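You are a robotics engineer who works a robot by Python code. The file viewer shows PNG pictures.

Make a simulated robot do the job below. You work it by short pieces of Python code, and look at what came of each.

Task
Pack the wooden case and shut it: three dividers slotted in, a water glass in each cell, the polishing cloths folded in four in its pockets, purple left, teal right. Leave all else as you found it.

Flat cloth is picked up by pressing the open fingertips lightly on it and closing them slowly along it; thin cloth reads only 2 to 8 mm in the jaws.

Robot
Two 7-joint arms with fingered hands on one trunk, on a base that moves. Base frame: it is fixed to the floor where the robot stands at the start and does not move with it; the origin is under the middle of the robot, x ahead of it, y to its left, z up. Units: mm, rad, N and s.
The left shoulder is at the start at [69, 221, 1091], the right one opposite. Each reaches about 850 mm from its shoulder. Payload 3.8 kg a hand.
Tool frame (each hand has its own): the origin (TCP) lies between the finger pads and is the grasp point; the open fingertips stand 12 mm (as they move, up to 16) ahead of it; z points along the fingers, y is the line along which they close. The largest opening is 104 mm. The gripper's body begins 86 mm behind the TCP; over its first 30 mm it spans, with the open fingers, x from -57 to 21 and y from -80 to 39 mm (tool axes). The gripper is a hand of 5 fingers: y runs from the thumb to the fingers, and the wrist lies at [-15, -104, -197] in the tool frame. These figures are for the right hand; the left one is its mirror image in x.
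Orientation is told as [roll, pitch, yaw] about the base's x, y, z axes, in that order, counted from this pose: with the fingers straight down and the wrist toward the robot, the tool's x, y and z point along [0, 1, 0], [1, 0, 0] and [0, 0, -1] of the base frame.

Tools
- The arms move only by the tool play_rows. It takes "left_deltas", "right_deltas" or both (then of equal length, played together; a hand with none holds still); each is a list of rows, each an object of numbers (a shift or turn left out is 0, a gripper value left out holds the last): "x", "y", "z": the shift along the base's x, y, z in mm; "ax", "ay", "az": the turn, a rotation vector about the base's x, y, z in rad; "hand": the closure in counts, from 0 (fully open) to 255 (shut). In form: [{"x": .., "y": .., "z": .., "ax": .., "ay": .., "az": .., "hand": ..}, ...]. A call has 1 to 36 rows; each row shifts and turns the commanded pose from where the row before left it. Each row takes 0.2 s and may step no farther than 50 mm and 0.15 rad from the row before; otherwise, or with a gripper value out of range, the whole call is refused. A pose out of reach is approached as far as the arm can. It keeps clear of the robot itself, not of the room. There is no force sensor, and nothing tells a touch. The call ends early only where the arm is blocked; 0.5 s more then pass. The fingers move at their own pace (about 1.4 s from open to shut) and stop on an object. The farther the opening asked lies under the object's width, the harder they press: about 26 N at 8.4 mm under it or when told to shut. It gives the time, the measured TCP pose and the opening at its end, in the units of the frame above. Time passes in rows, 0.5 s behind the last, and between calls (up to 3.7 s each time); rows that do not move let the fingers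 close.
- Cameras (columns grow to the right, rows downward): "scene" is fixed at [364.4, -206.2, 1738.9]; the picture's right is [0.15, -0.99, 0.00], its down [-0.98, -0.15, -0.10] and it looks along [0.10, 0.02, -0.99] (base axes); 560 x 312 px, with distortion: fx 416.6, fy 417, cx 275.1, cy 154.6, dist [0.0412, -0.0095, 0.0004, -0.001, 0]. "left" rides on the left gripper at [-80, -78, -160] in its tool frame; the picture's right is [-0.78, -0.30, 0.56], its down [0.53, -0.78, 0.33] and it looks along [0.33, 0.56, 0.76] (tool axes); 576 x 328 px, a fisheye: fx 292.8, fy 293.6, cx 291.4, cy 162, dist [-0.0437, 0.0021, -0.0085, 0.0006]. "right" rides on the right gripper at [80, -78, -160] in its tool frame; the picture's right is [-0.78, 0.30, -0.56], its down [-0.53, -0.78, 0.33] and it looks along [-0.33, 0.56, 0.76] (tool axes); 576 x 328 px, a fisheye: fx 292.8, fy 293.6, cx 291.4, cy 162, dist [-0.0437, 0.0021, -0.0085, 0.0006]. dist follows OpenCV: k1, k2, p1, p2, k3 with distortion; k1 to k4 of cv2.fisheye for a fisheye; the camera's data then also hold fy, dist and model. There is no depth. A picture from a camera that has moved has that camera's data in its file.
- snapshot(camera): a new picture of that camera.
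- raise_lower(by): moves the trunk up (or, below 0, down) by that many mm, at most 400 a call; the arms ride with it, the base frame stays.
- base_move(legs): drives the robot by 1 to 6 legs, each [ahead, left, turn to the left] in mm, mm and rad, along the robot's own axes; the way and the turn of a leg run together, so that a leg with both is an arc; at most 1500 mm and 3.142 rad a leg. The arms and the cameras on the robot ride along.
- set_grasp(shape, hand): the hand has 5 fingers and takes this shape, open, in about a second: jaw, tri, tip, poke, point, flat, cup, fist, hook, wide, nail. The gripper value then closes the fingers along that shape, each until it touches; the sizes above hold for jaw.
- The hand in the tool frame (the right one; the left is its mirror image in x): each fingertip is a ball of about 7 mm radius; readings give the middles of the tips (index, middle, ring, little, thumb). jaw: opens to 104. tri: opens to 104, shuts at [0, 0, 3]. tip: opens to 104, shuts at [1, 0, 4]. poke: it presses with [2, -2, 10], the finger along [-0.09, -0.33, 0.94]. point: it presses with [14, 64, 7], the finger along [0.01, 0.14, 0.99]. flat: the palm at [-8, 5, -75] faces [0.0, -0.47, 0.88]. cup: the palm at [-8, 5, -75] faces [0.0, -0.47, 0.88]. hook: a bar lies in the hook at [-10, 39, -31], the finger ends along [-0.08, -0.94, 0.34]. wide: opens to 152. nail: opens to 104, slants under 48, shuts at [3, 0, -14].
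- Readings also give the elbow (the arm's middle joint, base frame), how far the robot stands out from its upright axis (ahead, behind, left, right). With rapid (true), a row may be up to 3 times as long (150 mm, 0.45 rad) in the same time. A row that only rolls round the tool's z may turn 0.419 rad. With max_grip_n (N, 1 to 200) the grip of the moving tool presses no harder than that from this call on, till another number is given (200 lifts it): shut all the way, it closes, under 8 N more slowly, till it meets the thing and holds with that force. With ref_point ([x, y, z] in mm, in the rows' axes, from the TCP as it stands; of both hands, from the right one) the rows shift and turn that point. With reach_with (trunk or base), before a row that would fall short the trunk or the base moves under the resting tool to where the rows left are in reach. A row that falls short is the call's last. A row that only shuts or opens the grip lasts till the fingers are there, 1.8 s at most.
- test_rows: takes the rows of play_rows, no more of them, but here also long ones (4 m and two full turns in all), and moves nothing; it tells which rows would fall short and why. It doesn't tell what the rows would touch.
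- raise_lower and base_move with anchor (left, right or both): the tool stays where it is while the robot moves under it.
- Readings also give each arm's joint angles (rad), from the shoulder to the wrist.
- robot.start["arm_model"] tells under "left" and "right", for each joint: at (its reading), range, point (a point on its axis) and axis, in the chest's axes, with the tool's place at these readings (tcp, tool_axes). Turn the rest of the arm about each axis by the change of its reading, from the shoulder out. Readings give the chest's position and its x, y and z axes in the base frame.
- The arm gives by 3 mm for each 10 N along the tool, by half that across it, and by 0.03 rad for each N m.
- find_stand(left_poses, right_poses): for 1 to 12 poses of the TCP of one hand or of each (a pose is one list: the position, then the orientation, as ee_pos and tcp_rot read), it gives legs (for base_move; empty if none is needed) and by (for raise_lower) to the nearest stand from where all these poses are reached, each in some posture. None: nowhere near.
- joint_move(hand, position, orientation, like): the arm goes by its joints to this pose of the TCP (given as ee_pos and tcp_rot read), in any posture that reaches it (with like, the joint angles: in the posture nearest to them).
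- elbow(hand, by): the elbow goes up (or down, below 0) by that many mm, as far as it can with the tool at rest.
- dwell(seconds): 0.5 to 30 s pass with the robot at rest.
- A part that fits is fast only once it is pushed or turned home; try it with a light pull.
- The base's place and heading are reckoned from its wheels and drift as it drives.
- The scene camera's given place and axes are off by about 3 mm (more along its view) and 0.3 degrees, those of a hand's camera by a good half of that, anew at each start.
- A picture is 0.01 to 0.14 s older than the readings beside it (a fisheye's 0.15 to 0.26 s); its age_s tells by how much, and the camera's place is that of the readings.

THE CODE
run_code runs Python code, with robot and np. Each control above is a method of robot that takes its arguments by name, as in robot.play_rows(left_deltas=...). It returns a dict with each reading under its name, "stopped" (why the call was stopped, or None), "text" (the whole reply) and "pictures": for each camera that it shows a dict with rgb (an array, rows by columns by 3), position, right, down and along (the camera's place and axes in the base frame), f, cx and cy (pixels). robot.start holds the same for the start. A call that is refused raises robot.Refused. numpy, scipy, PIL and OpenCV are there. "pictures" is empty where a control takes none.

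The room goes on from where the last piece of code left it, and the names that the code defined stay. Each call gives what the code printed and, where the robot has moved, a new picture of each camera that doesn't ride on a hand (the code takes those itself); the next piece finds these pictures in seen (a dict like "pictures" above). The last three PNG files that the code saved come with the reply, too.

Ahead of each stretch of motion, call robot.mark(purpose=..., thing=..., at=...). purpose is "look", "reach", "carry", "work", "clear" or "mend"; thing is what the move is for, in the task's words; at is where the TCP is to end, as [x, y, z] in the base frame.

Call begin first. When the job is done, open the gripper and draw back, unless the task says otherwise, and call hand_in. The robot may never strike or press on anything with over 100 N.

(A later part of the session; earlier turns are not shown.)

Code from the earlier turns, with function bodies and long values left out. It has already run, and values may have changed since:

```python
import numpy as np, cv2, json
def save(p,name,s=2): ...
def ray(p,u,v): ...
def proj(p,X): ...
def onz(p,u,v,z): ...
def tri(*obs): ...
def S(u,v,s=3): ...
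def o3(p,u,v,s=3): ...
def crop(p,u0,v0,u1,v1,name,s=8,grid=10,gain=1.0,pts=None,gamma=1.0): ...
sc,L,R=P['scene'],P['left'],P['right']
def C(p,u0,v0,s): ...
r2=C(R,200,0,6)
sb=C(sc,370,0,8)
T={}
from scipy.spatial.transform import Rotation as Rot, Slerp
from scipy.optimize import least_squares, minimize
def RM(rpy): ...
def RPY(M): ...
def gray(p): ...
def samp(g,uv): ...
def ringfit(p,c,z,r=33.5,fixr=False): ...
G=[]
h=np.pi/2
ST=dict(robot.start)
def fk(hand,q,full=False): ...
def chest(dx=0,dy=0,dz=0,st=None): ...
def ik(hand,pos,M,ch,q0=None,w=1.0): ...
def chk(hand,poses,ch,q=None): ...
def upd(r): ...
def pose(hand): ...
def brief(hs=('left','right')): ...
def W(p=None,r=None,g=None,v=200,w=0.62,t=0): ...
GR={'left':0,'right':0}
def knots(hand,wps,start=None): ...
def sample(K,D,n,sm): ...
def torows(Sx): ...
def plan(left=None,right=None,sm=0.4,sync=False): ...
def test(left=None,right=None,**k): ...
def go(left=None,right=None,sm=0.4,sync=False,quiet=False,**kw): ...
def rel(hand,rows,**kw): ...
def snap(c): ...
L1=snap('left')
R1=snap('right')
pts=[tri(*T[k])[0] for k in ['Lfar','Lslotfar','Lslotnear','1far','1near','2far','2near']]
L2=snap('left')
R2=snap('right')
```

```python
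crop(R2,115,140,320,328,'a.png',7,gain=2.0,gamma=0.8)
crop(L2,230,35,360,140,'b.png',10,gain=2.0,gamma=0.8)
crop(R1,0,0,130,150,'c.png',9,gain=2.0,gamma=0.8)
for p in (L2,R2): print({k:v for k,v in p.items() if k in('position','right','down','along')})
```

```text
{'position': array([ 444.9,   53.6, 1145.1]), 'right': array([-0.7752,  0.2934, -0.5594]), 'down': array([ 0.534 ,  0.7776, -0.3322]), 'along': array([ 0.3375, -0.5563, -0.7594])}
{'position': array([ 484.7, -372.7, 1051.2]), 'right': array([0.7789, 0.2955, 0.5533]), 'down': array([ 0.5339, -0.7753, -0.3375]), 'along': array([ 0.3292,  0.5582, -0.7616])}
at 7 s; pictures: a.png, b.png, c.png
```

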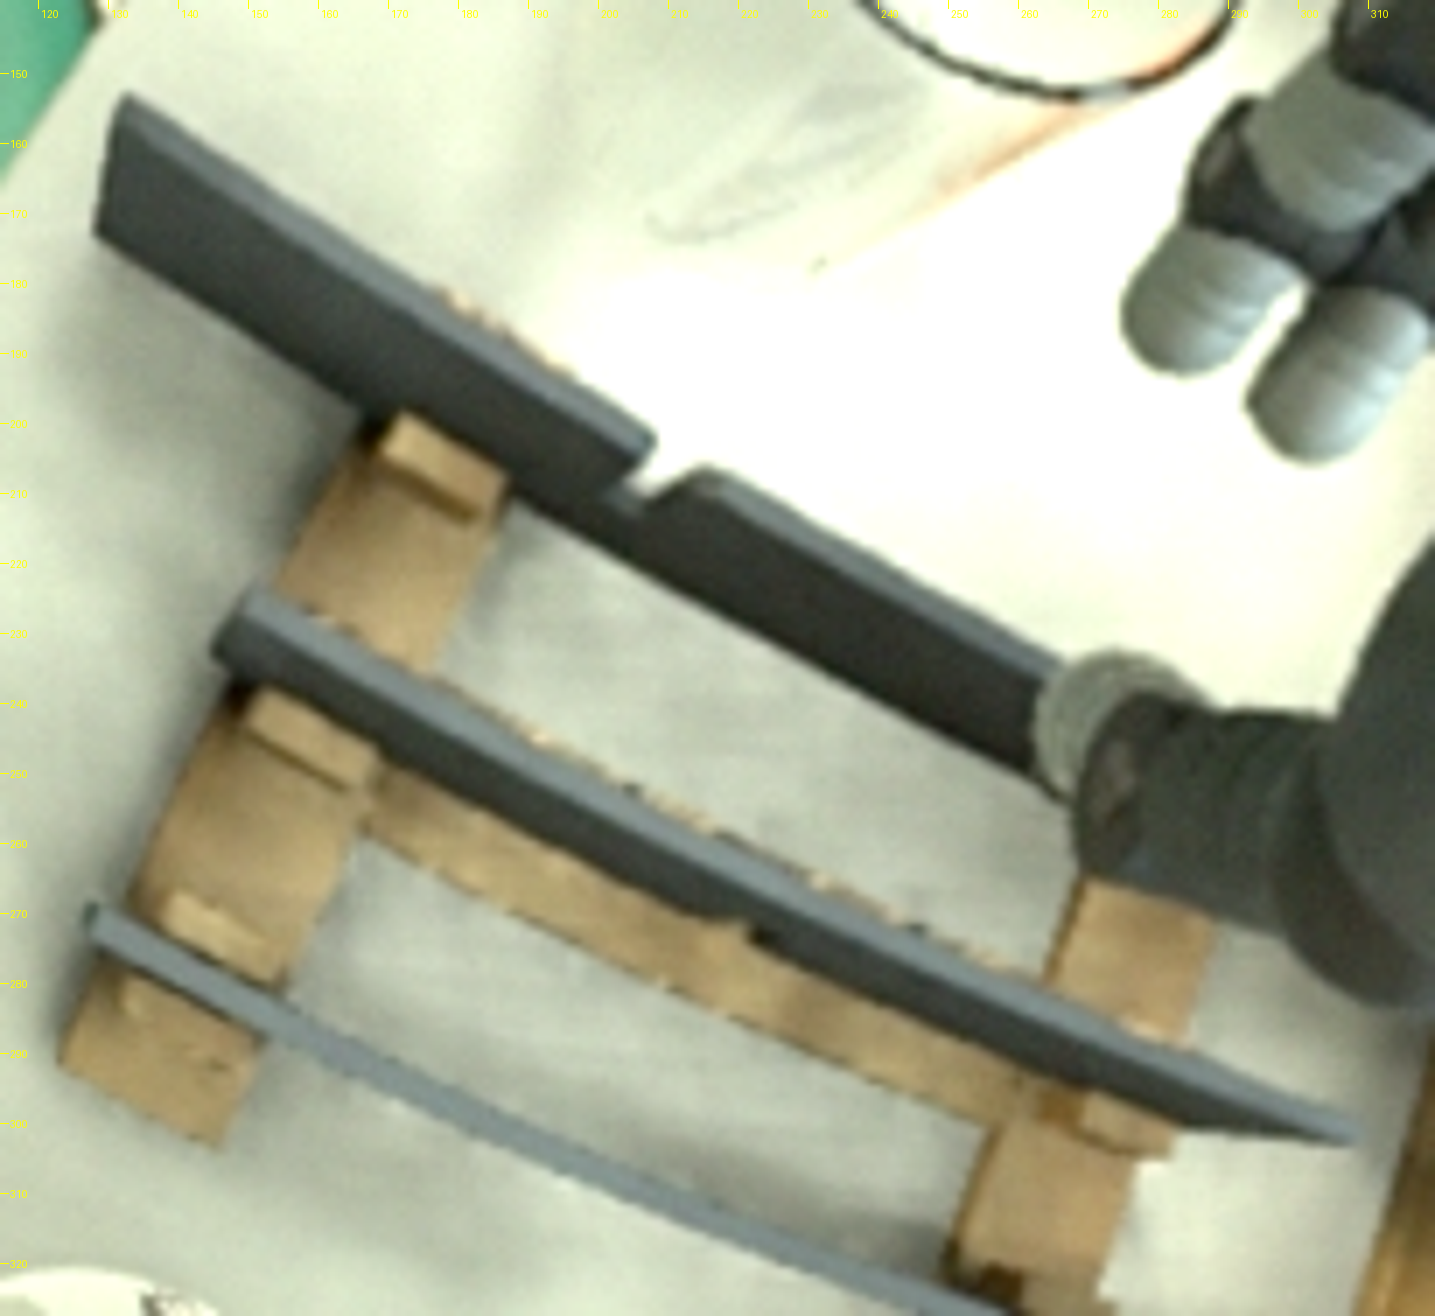

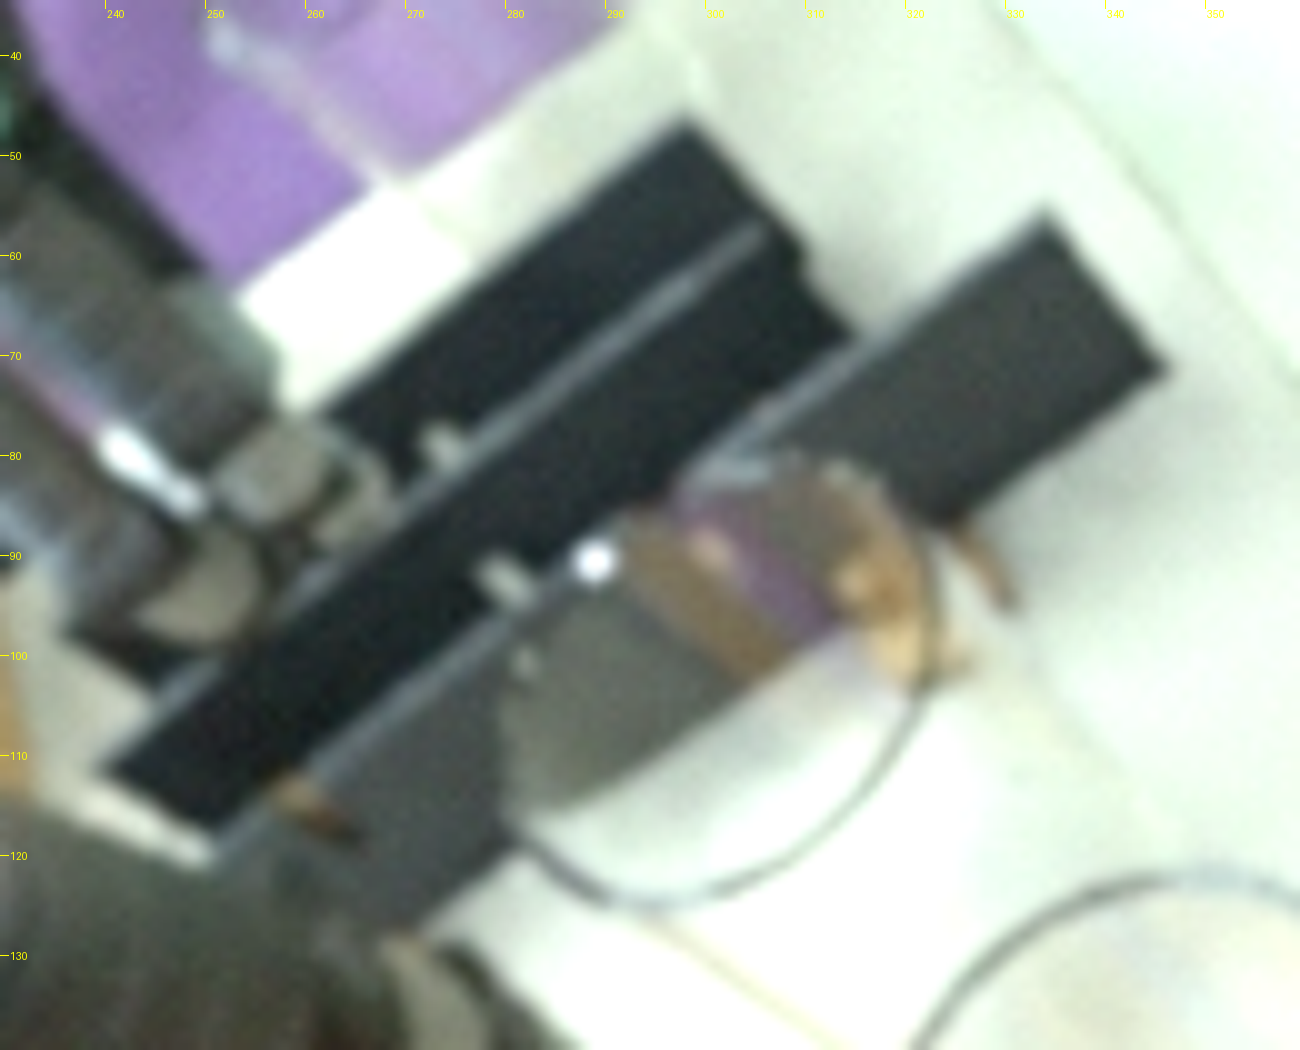

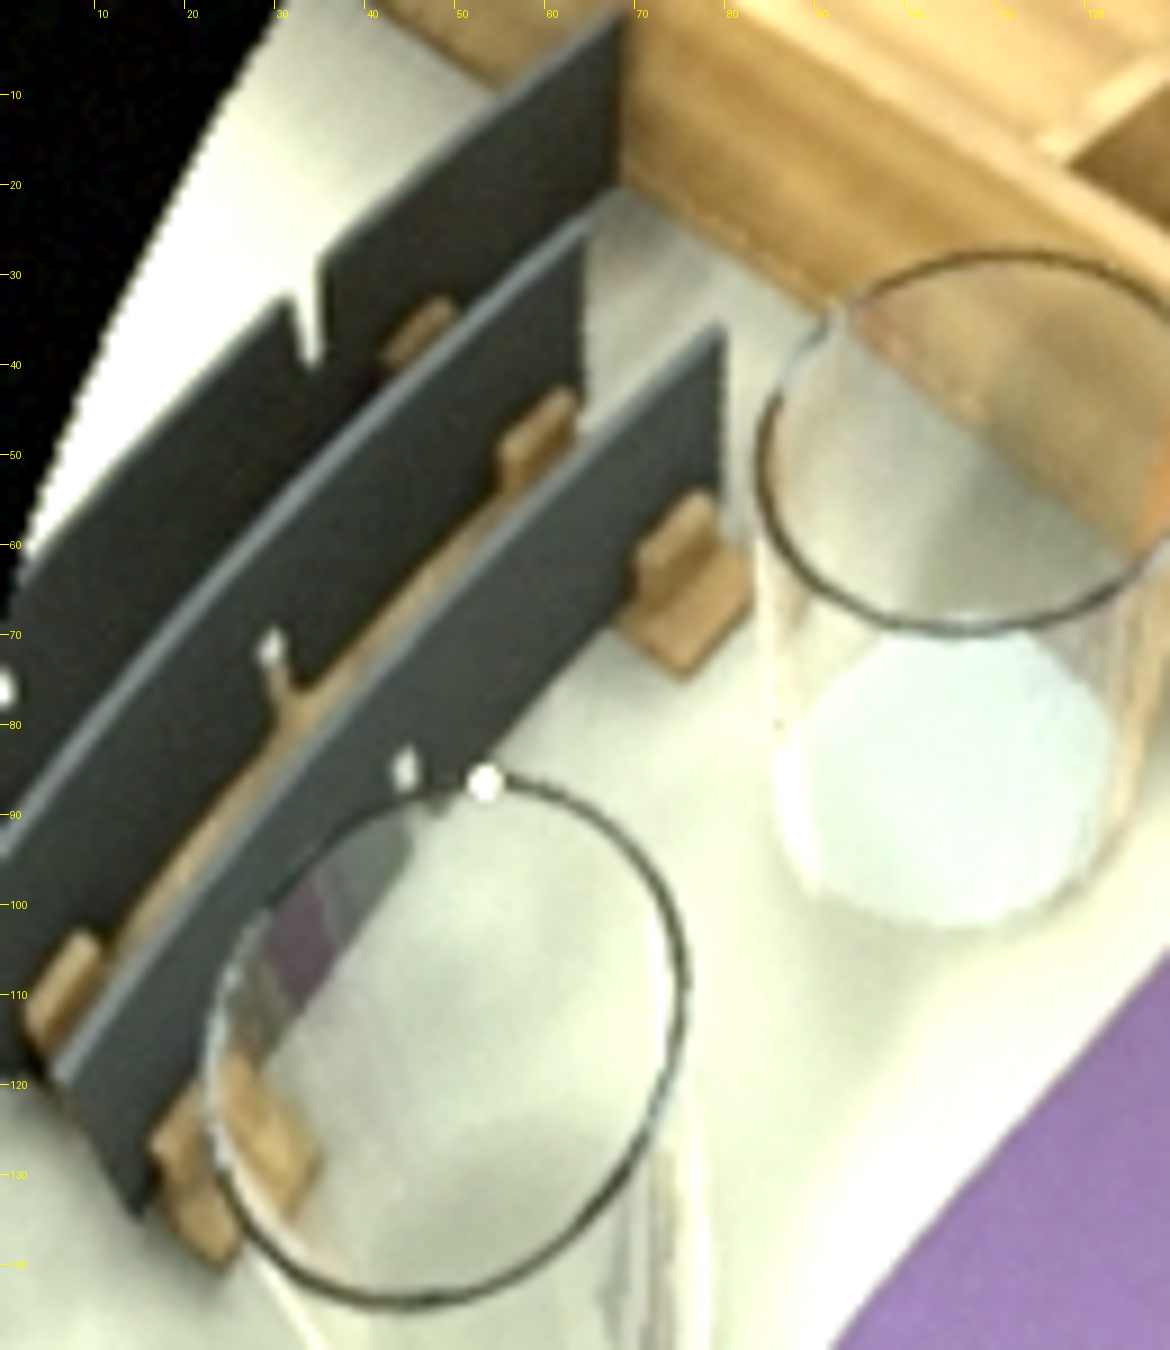

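```python
PIC=dict(sc=(sc,'scene',0),L=(L,'left',0),R=(R,'right',0),L1=(L1,'left',1),R1=(R1,'right',1),L2=(L2,'left',1),R2=(R2,'right',1))
def key(p): return next(k for k,v in PIC.items() if v[0] is p)
OBS={}
def add(n,*os):
    for o in os: OBS.setdefault(n,[]).append((key(o[0]),o[1],o[2]))
for k in ['Lfar','Lslotfar','Lslotnear','Lnear','Lnearbot','1far','1near','1nearbot','2far','2near','2nearbot','partR front','partL front','case FL','case BR inner']: add(k,*T[k])
a2=C(R2,115,140,7); b2=C(L2,230,35,10); c1=C(R1,0,0,9); l1=C(L1,320,170,8); l1a=C(L1,280,40,10)
add('Lfar',l1(133,192),c1(620,12)); add('Lslotfar',l1(328,628),c1(306,277),b2(290,793)); add('Lslotnear',l1(535,1118),a2(675,460))
add('Lnear',a2(124,102),b2(1045,212)); add('Lnearbot',a2(98,230),b2(1168,369))
add('1far',l1(458,274),a2(1357,1137),c1(587,222),b2(100,765)); add('1near',l1(884,1224),a2(250,600),b2(764,229))
add('2far',l1(683,127),c1(721,326)); add('2near',l1(1153,1083),a2(93,920),c1(58,1075),b2(686,114))
add('2nearbot',c1(135,1218)); add('1nearbot',a2(215,645))
add('partR front',l1a(1185,955),o3(R1,352,48)); add('partR back',l1a(637,205),r2(728,158))
add('case BR inner',o3(L1,1277,22),o3(R1,737,68)); add('case FR inner',o3(L1,1486,196),sb(735,577),o3(R1,606,222))
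add('case FL',o3(R2,1166,258))
add('table corner',o3(L,1088,835),o3(R,55,172),o3(sc,561,470),o3(L2,1393,712),o3(R2,738,25))
add('purple NL',o3(R,831,695),o3(sc,1218,556),o3(R1,147,657),o3(L1,1657,853))
add('purple FR',o3(sc,1585,292),o3(R1,837,500),o3(L1,1692,140))
add('purple NR',o3(sc,1547,612),o3(R1,652,955))
add('purple FL',sb(392,645),o3(R1,448,235))
add('orange FR',o3(sc,578,186),o3(L,896,466)); add('orange NR',o3(L,1061,913),o3(L2,1481,722))
for i,g in enumerate(G):
    for k in PIC:
        p=PIC[k][0]; uv=proj(p,[g[0],g[1],868])[0]
        if not(15<uv[0]<560 and 10<uv[1]<315): continue
        x,f=ringfit(p,g+[3,3,0] if k!='sc' else g,868)
        if f<-17: add('G%d'%i,(p,)+tuple(proj(p,[x[0],x[1],868])[0])); print(i,k,x,f)
def adj(p,d):
    q=dict(p); A=np.c_[p['right'],p['down'],p['along']]
    U,_,Vt=np.linalg.svd(A); A=U@Vt
    B=A@Rot.from_rotvec(d[3:]).as_matrix()
    q['position']=p['position']+A@d[:3]; q['right'],q['down'],q['along']=B.T
    return q
def shiftb(p,b):
    q=dict(p); Rz=Rot.from_rotvec([0,0,b[2]]).as_matrix(); c=np.array([150,-280,0.])
    q['position']=Rz@(p['position']-c)+c+[b[0],b[1],0]
    for k in('right','down','along'): q[k]=Rz@p[k]
    return q
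def BA(verbose=True):
    global PTS,CAM,MOUNT
    names=[n for n in OBS if len(OBS[n])>1]; ks=list(PIC); cams=['scene','left','right']; stands=sorted({v[2] for v in PIC.values()}-{CURSTAND})
    X0=np.array([tri(*[(PIC[k][0],u,v) for k,u,v in OBS[n]])[0] for n in names])
    n1=3*len(names); n2=n1+6*len(ks); n3=n2+18
    sm=np.array([[3,3,5,.005,.005,.005],[1.7,1.7,1.7,.003,.003,.003],[1.7,1.7,1.7,.003,.003,.003]]); sp=np.array([.9,.9,.9,.003,.003,.003]); sb_=np.array([4,4,.006])
    byk={k:[(i,u,v) for i,n in enumerate(names) for kk,u,v in OBS[n] if kk==k] for k in ks}
    def cams_(x):
        out={}
        for j,k in enumerate(ks):
            p,c,st=PIC[k]; ci=cams.index(c)
            q=adj(p,x[n2+6*ci:n2+6*ci+6]*sm[ci]+(x[n1+6*j:n1+6*j+6]*sp if c!='scene' else 0))
            if st!=CURSTAND and c!='scene':
                si=stands.index(st); q=shiftb(q,x[n3+3*si:n3+3*si+3]*sb_)
            out[k]=q
        return out
    def f(x):
        X=x[:n1].reshape(-1,3); cs=cams_(x); res=[]
        for k in ks:
            if not byk[k]: continue
            b=np.array(byk[k]); e=(proj(cs[k],X[b[:,0].astype(int)])-b[:,1:]).ravel()/0.5
            res.append(e/(1+e**2/9)**0.25)
        return np.r_[np.concatenate(res),x[n1:]]
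    o=least_squares(f,np.r_[X0.ravel(),np.zeros(n3-n1+3*len(stands))])
    x=o.x; PTS=dict(zip(names,x[:n1].reshape(-1,3))); CAM=cams_(x); MOUNT={c:x[n2+6*i:n2+6*i+6]*sm[i] for i,c in enumerate(cams)}
    if verbose:
        for n in names: print(n,PTS[n].round(1),{k:round(float(np.linalg.norm(proj(CAM[k],PTS[n])[0]-[u,v])),1) for k,u,v in OBS[n]})
        for c in cams: print(c,MOUNT[c].round(4))
        print('stands',x[n3:].reshape(-1,3)*sb_)
CURSTAND=1
np.set_printoptions(suppress=True,linewidth=160)
BA()
```

```text
0 sc [521.1 -26.8  32.9] -27.5
0 L [526.1 -22.6  33.9] -33.6
0 L2 [523.4 -21.4  33.8] -37.5
1 sc [ 622.  -122.4   33.5] -30.9
1 L [ 628.5 -119.3   34.1] -20.4
1 L1 [ 627.3 -117.2   33.7] -17.3
2 sc [ 499.9 -125.4   33.4] -38.3
2 L [ 504.5 -122.7   33.6] -38.8
2 R [ 501.4 -123.1   33.3] -37.6
2 L2 [ 502.4 -122.5   34.2] -34.1
2 R2 [ 502.1 -118.4   33.6] -25.5
3 sc [ 520.6 -224.1   33.5] -39.0
3 L [ 525.8 -221.5   34.1] -31.1
3 R [ 522.7 -220.9   33.6] -39.0
3 R2 [ 523.2 -216.5   33.5] -37.8
4 sc [ 630.8 -453.3   33.8] -21.4
4 L1 [ 635.  -447.6   33.7] -25.0
4 R1 [ 631.8 -450.2   33.2] -25.2
5 sc [ 519.7 -451.4   33.3] -27.3
5 R [ 523.5 -447.    33.6] -19.7
5 L1 [ 523.9 -445.9   33.1] -25.7
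5 R1 [ 522.1 -449.9   33.4] -25.9
Lfar [ 687.6 -292.6  827. ] {'L': 0.3, 'R': 0.4, 'sc': 0.8, 'L1': 0.3, 'R1': 0.2}
Lslotfar [ 609.7 -293.4  827.2] {'L': 0.3, 'R': 0.1, 'sc': 1.4, 'L1': 0.3, 'R1': 0.2, 'L2': 0.4}
Lslotnear [ 528.7 -293.8  827.8] {'L': 0.2, 'R': 0.7, 'sc': 1.2, 'L1': 0.3, 'R2': 0.6}
Lnear [ 450.8 -293.8  828. ] {'L': 0.5, 'R': 1.0, 'sc': 0.9, 'R2': 0.3, 'L2': 0.4}
Lnearbot [ 451.  -294.4  782.3] {'L': 0.1, 'R': 0.2, 'R2': 0.2, 'L2': 0.2}
1far [ 647.6 -333.4  827.4] {'L': 0.1, 'R': 0.6, 'sc': 0.3, 'L1': 0.5, 'R2': 0.3, 'R1': 0.7, 'L2': 0.9}
1near [ 491.8 -333.8  826.6] {'L': 0.6, 'R': 0.9, 'sc': 1.0, 'L1': 0.3, 'R2': 0.4, 'L2': 0.4}
1nearbot [ 492.  -334.2  783.3] {'L': 0.2, 'R': 0.6, 'R2': 0.3}
2far [ 648.1 -373.4  826.5] {'L': 0.6, 'R': 0.3, 'sc': 0.4, 'L1': 0.3, 'R1': 0.3}
2near [ 491.9 -374.2  826.9] {'L': 0.5, 'R': 0.9, 'sc': 0.8, 'L1': 0.5, 'R2': 0.3, 'R1': 0.2, 'L2': 0.3}
2nearbot [ 492.5 -374.9  782.6] {'L': 0.2, 'R': 0.5, 'R1': 0.6}
partR front [ 702.  -398.6  839.7] {'R': 0.5, 'sc': 0.4, 'L1': 0.4, 'R1': 0.9}
partL front [ 700.1 -149.5  839.8] {'L': 0.5, 'sc': 0.7}
case FL [692.   18.9 838.7] {'L': 0.6, 'sc': 0.4, 'R2': 0.9}
case BR inner [ 858.5 -560.1  835.8] {'R': 1.3, 'sc': 1.1, 'L1': 0.1, 'R1': 0.7}
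partR back [ 863.6 -397.   835.8] {'L1': 0.1, 'R': 0.1}
case FR inner [ 702.6 -561.8  838.6] {'L1': 0.5, 'sc': 0.5, 'R1': 0.3}
table corner [432.   23.9 774.3] {'L': 0.5, 'R': 0.7, 'sc': 2.1, 'L2': 0.5, 'R2': 1.5}
purple NL [ 438.6 -488.1  778.3] {'R': 0.5, 'sc': 1.5, 'R1': 0.1, 'L1': 0.2}
purple FR [ 685.1 -739.4  780.6] {'sc': 0.9, 'R1': 0.4, 'L1': 0.8}
purple NR [ 436.9 -736.8  778.9] {'sc': 0.1, 'R1': 0.1}
purple FL [ 690.7 -491.4  775. ] {'sc': 0.0, 'R1': 0.0}
orange FR [655.8  42.9 777. ] {'sc': 0.5, 'L': 0.3}
orange NR [401.9  48.9 776.5] {'L': 0.5, 'L2': 0.5}
G0 [524.1 -18.3 865.1] {'sc': 0.4, 'L': 0.2, 'L2': 0.1}
G1 [ 625.2 -115.   866.3] {'sc': 0.3, 'L': 0.1, 'L1': 0.1}
G2 [ 502.9 -118.6  865.1] {'sc': 0.1, 'L': 0.3, 'R': 0.2, 'L2': 0.2, 'R2': 0.1}
G3 [ 523.9 -217.5  865.1] {'sc': 0.3, 'L': 0.3, 'R': 0.3, 'R2': 0.2}
G4 [ 634.1 -447.2  865.3] {'sc': 0.2, 'L1': 0.2, 'R1': 0.1}
G5 [ 522.3 -446.   865.4] {'sc': 0.2, 'R': 0.4, 'L1': 0.3, 'R1': 0.4}
scene [ 2.6923 -2.2411 -1.5906  0.0009 -0.0097 -0.0003]
left [ 0.3631  1.305   0.8012 -0.0046  0.0013  0.0011]
right [ 0.0014  0.37   -1.4656 -0.0033 -0.0015  0.0014]
stands [[ 0.39802929  2.43713194 -0.00106559]]
at 7 s; pictures: none, as the robot has not moved
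```

```python
LAST={'left':(np.array([525,-23,985.]),RM([0,0,-h])),'right':(np.array([567,-296,890.]),RM([0,0,h]))}
def pose(hand):
    p,M=np.array(ST[hand+'_ee_pos'],float),RM(ST[hand+'_tcp_rot'])
    if LAST.get(hand) is not None:
        p0,M0=LAST[hand]; dr=Rot.from_matrix(M@M0.T).as_rotvec()
        if np.linalg.norm(p-p0)<6 and np.linalg.norm(dr)<0.03: return p0+0.4*(p-p0),Rot.from_rotvec(0.4*dr).as_matrix()@M0
    return p,M
def go(left=None,right=None,sm=0.4,sync=False,quiet=False,**kw):
    pl=plan(left,right,sm,sync); rows={hd:torows(Sx) for hd,Sx in pl.items()}
    n=len(next(iter(rows.values())))
    for i in range(0,n,36):
        r=upd(robot.play_rows(**{hd+'_deltas':v[i:i+36] for hd,v in rows.items()},**kw))
        for hd,v in rows.items(): GR[hd]=v[i:i+36][-1]['hand']; LAST[hd]=pl[hd][min(i+36,n)][:2]
        if r['stopped']:
            print('STOPPED',r['text'])
            for hd in rows: LAST[hd]=None
            break
    if not quiet: brief(list(rows))
    return r
def grip(hand,c,**kw):
    hs=['left','right'] if hand=='both' else [hand]
    r=upd(robot.play_rows(**{hd+'_deltas':[{'hand':c}] for hd in hs},**kw))
    for hd in hs: GR[hd]=c
    brief(hs)
    for hd in hs: print(ST[hd+'_fingertips'])
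    return r
go(right=[W([569.2,-293.5,850],[0,0,h],g=205,v=100),W([569.2,-293.5,817],v=70)])
grip('right',255)
R3=snap('right'); L3=snap('left')
save(R3,'a.png',3); crop(L3,200,20,370,150,'b.png',8,gain=2.0,gamma=0.8)
```

```text
right [569.0, -292.4, 816.4] [0.003, -0.002, 1.571] w 19.2 q [0.95, 0.62, -0.88, 1.99, 1.33, -1.35, -0.52] el [403.3, -655.8, 920.8]
t 9.0 stopped None chest [179.8, -283.3, 1100.3]
right [569.2, -292.4, 816.0] [0.003, -0.002, 1.571] w 0.0 q [0.95, 0.62, -0.88, 1.99, 1.32, -1.35, -0.52] el [405.8, -655.7, 919.9]
t 10.8 stopped None chest [179.9, -283.3, 1100.3]
[[10.1, 5.0, 4.4], [-7.6, 6.3, 3.2], [-25.1, -7.0, -62.2], [-35.5, -8.1, -66.4], [1.2, -7.1, 3.1]]
at 11 s; pictures: scene, a.png, b.png
```

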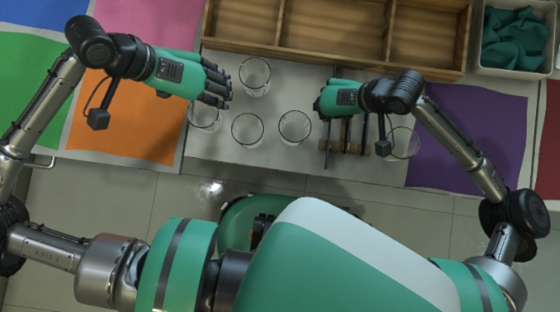

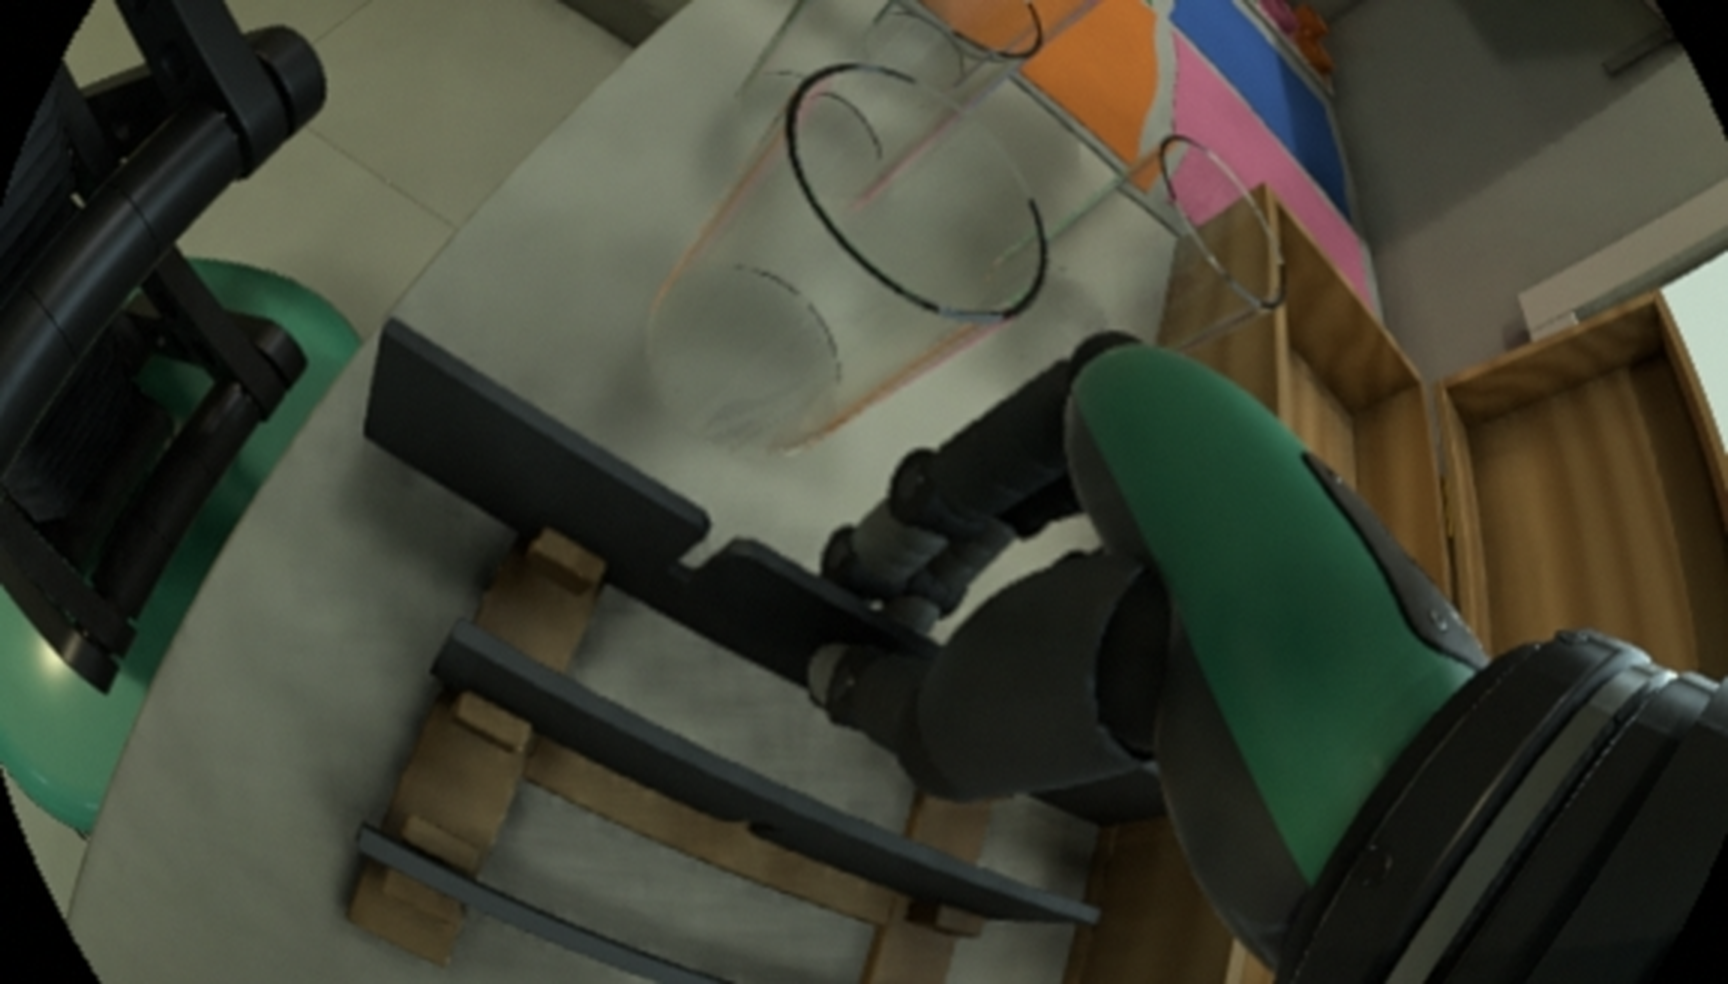

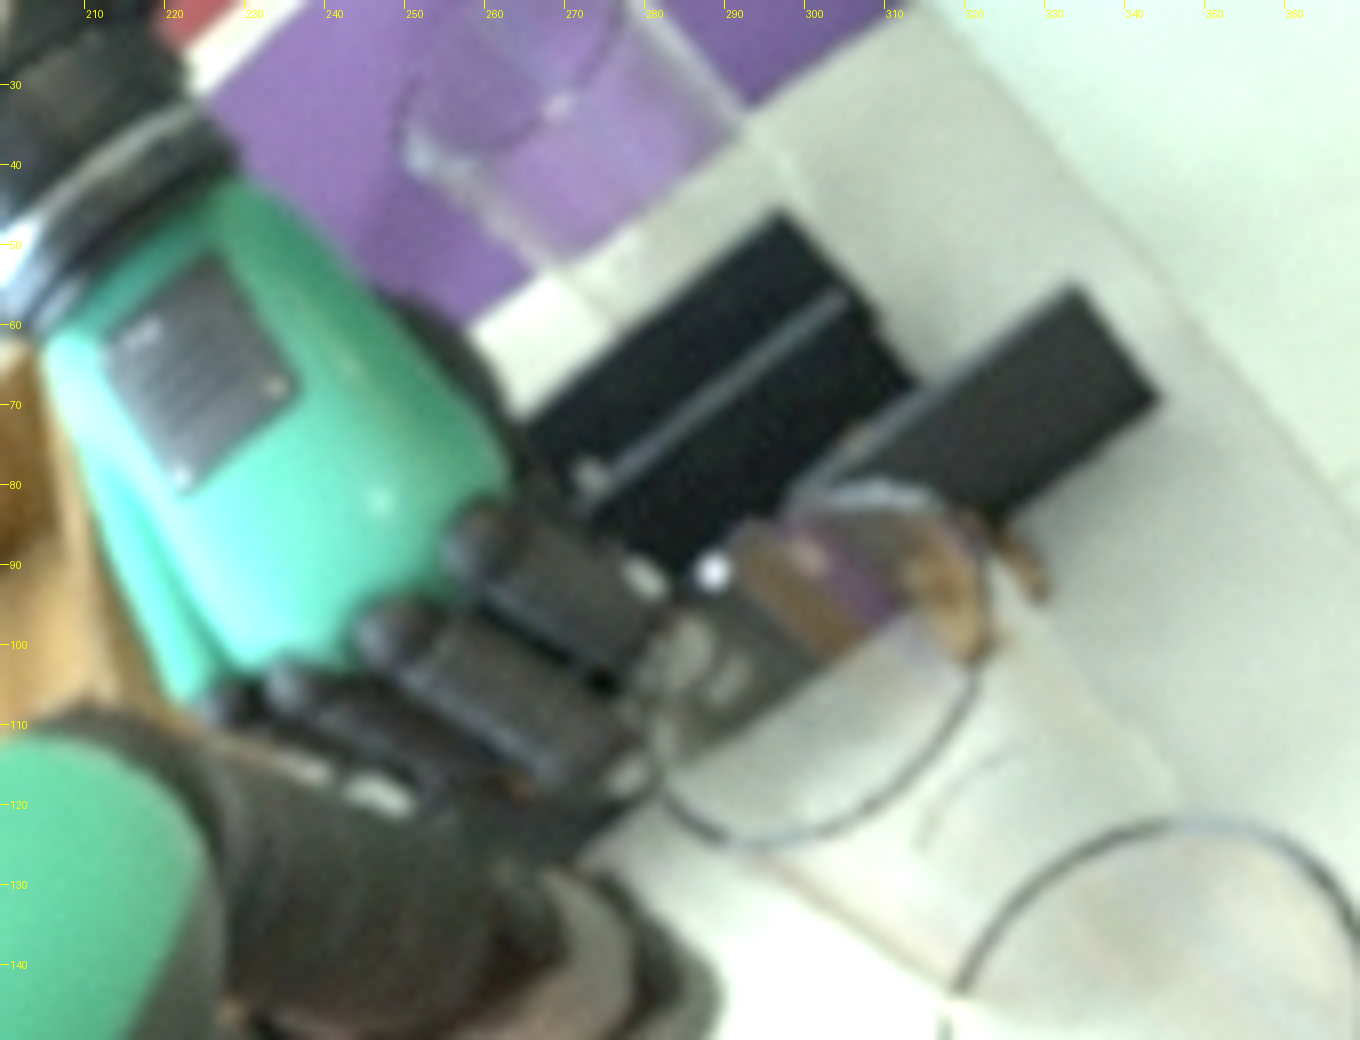

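```python
robot.mark(purpose='carry',thing='long divider',at=[781,-274,817])
go(right=[W([568,-293,850],v=70),W([572,-293,915],v=150),W([781,-274,915],[0,0,0]),W([781,-274,882],v=100)])
print(ST['right_fingertips'])
R4=snap('right'); L4=snap('left'); S4=snap('scene')
save(R4,'a.png',3); save(L4,'b.png',3); crop(S4,250,0,420,110,'c.png',8,gain=1.3)
```

```text
right [782.9, -274.0, 882.8] [0.0, 0.005, 0.005] w 0.0 q [1.32, 0.2, -0.99, 1.43, 0.5, -1.55, 0.9] el [486.0, -535.2, 980.4]
t 15.6 stopped None chest [181.9, -283.4, 1099.7]
[[7.7, 4.8, 3.8], [-11.5, 6.2, 3.4], [-24.9, -4.4, -66.3], [-37.0, -5.4, -71.1], [-0.6, -6.6, 2.0]]
at 16 s; pictures: scene, a.png, b.png, c.png
```

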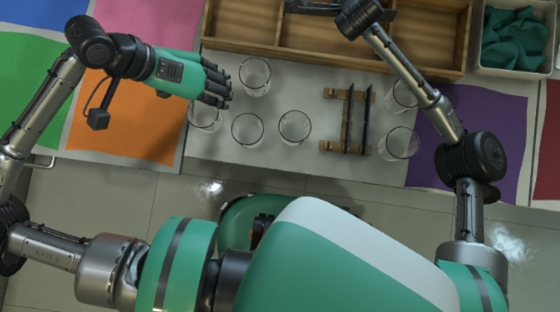

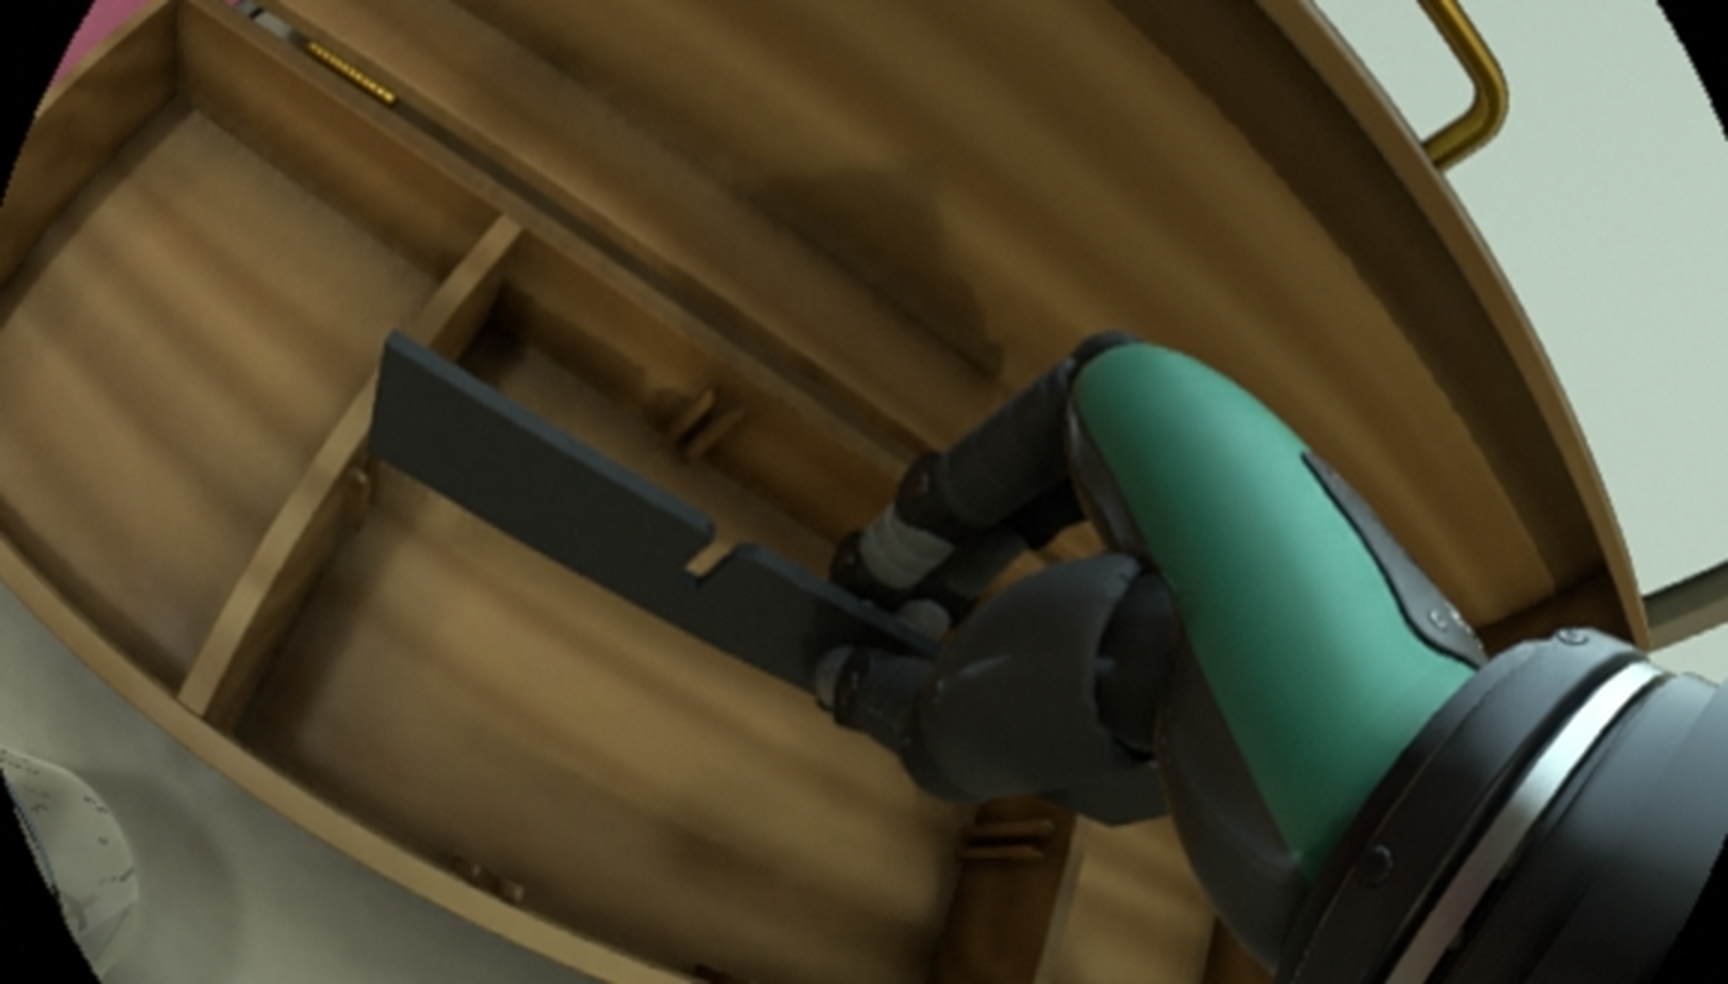

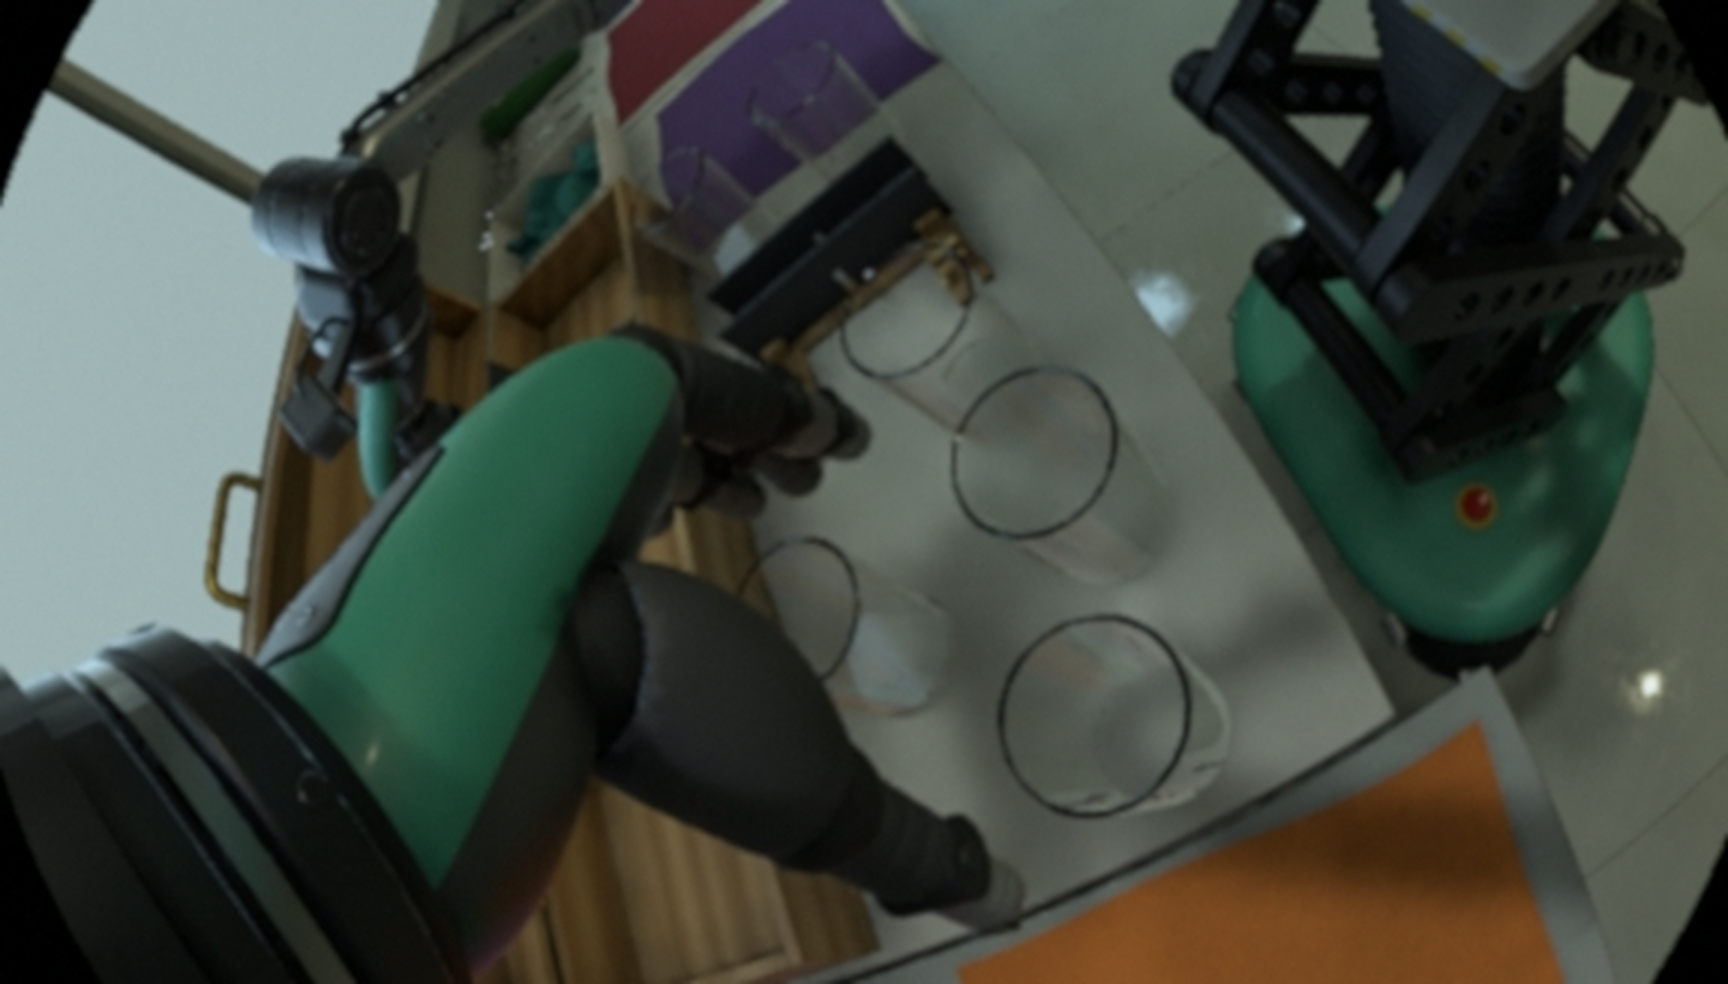

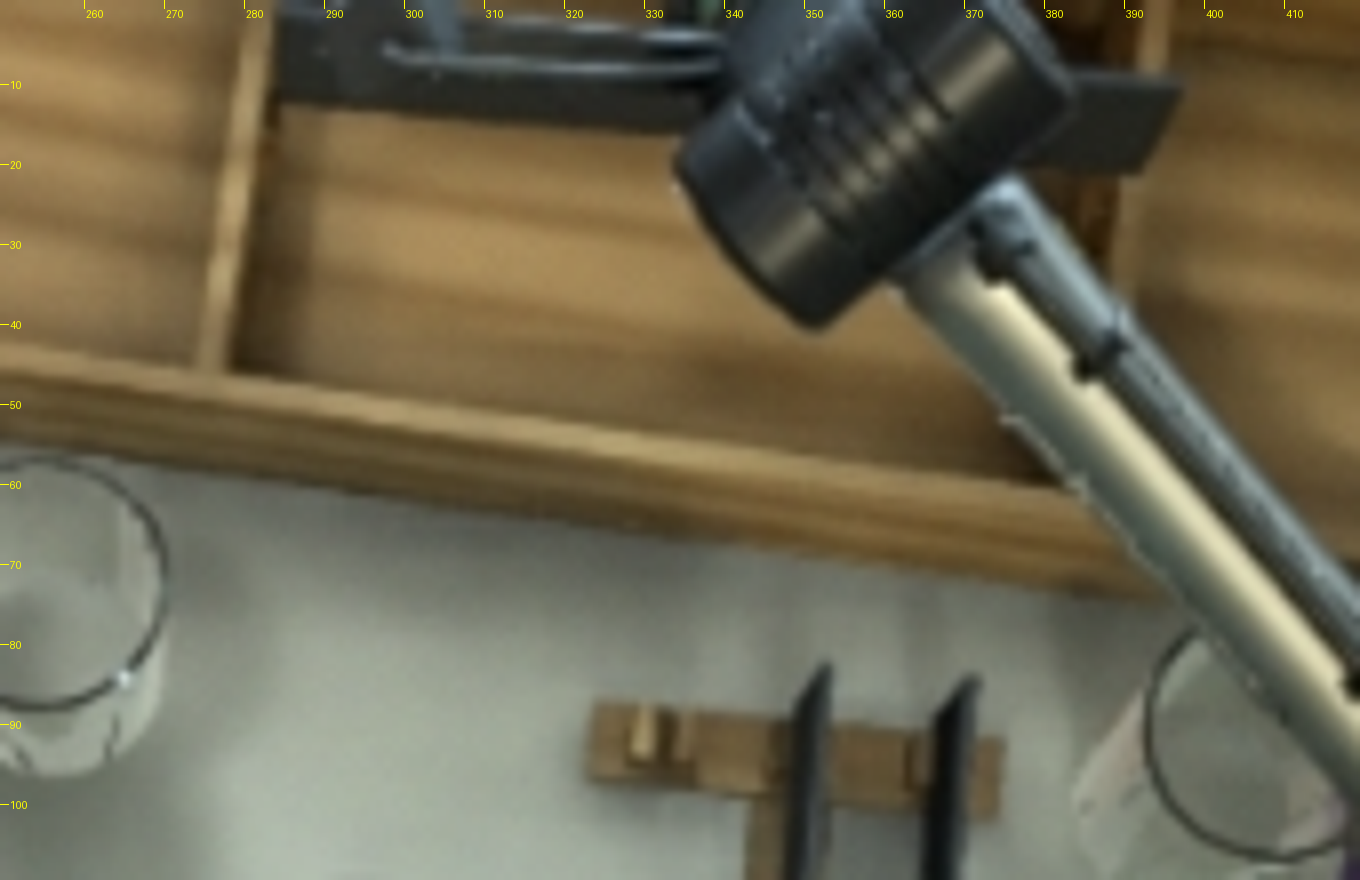

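```python
crop(R4,40,55,260,255,'a.png',6,gain=2.2,gamma=0.85)
crop(R4,290,245,410,328,'b.png',11,gain=3.0,gamma=0.85)
crop(R4,90,100,170,200,'c.png',12,gain=2.4,gamma=0.85)
```

```text
at 16 s; pictures: a.png, b.png, c.png
```

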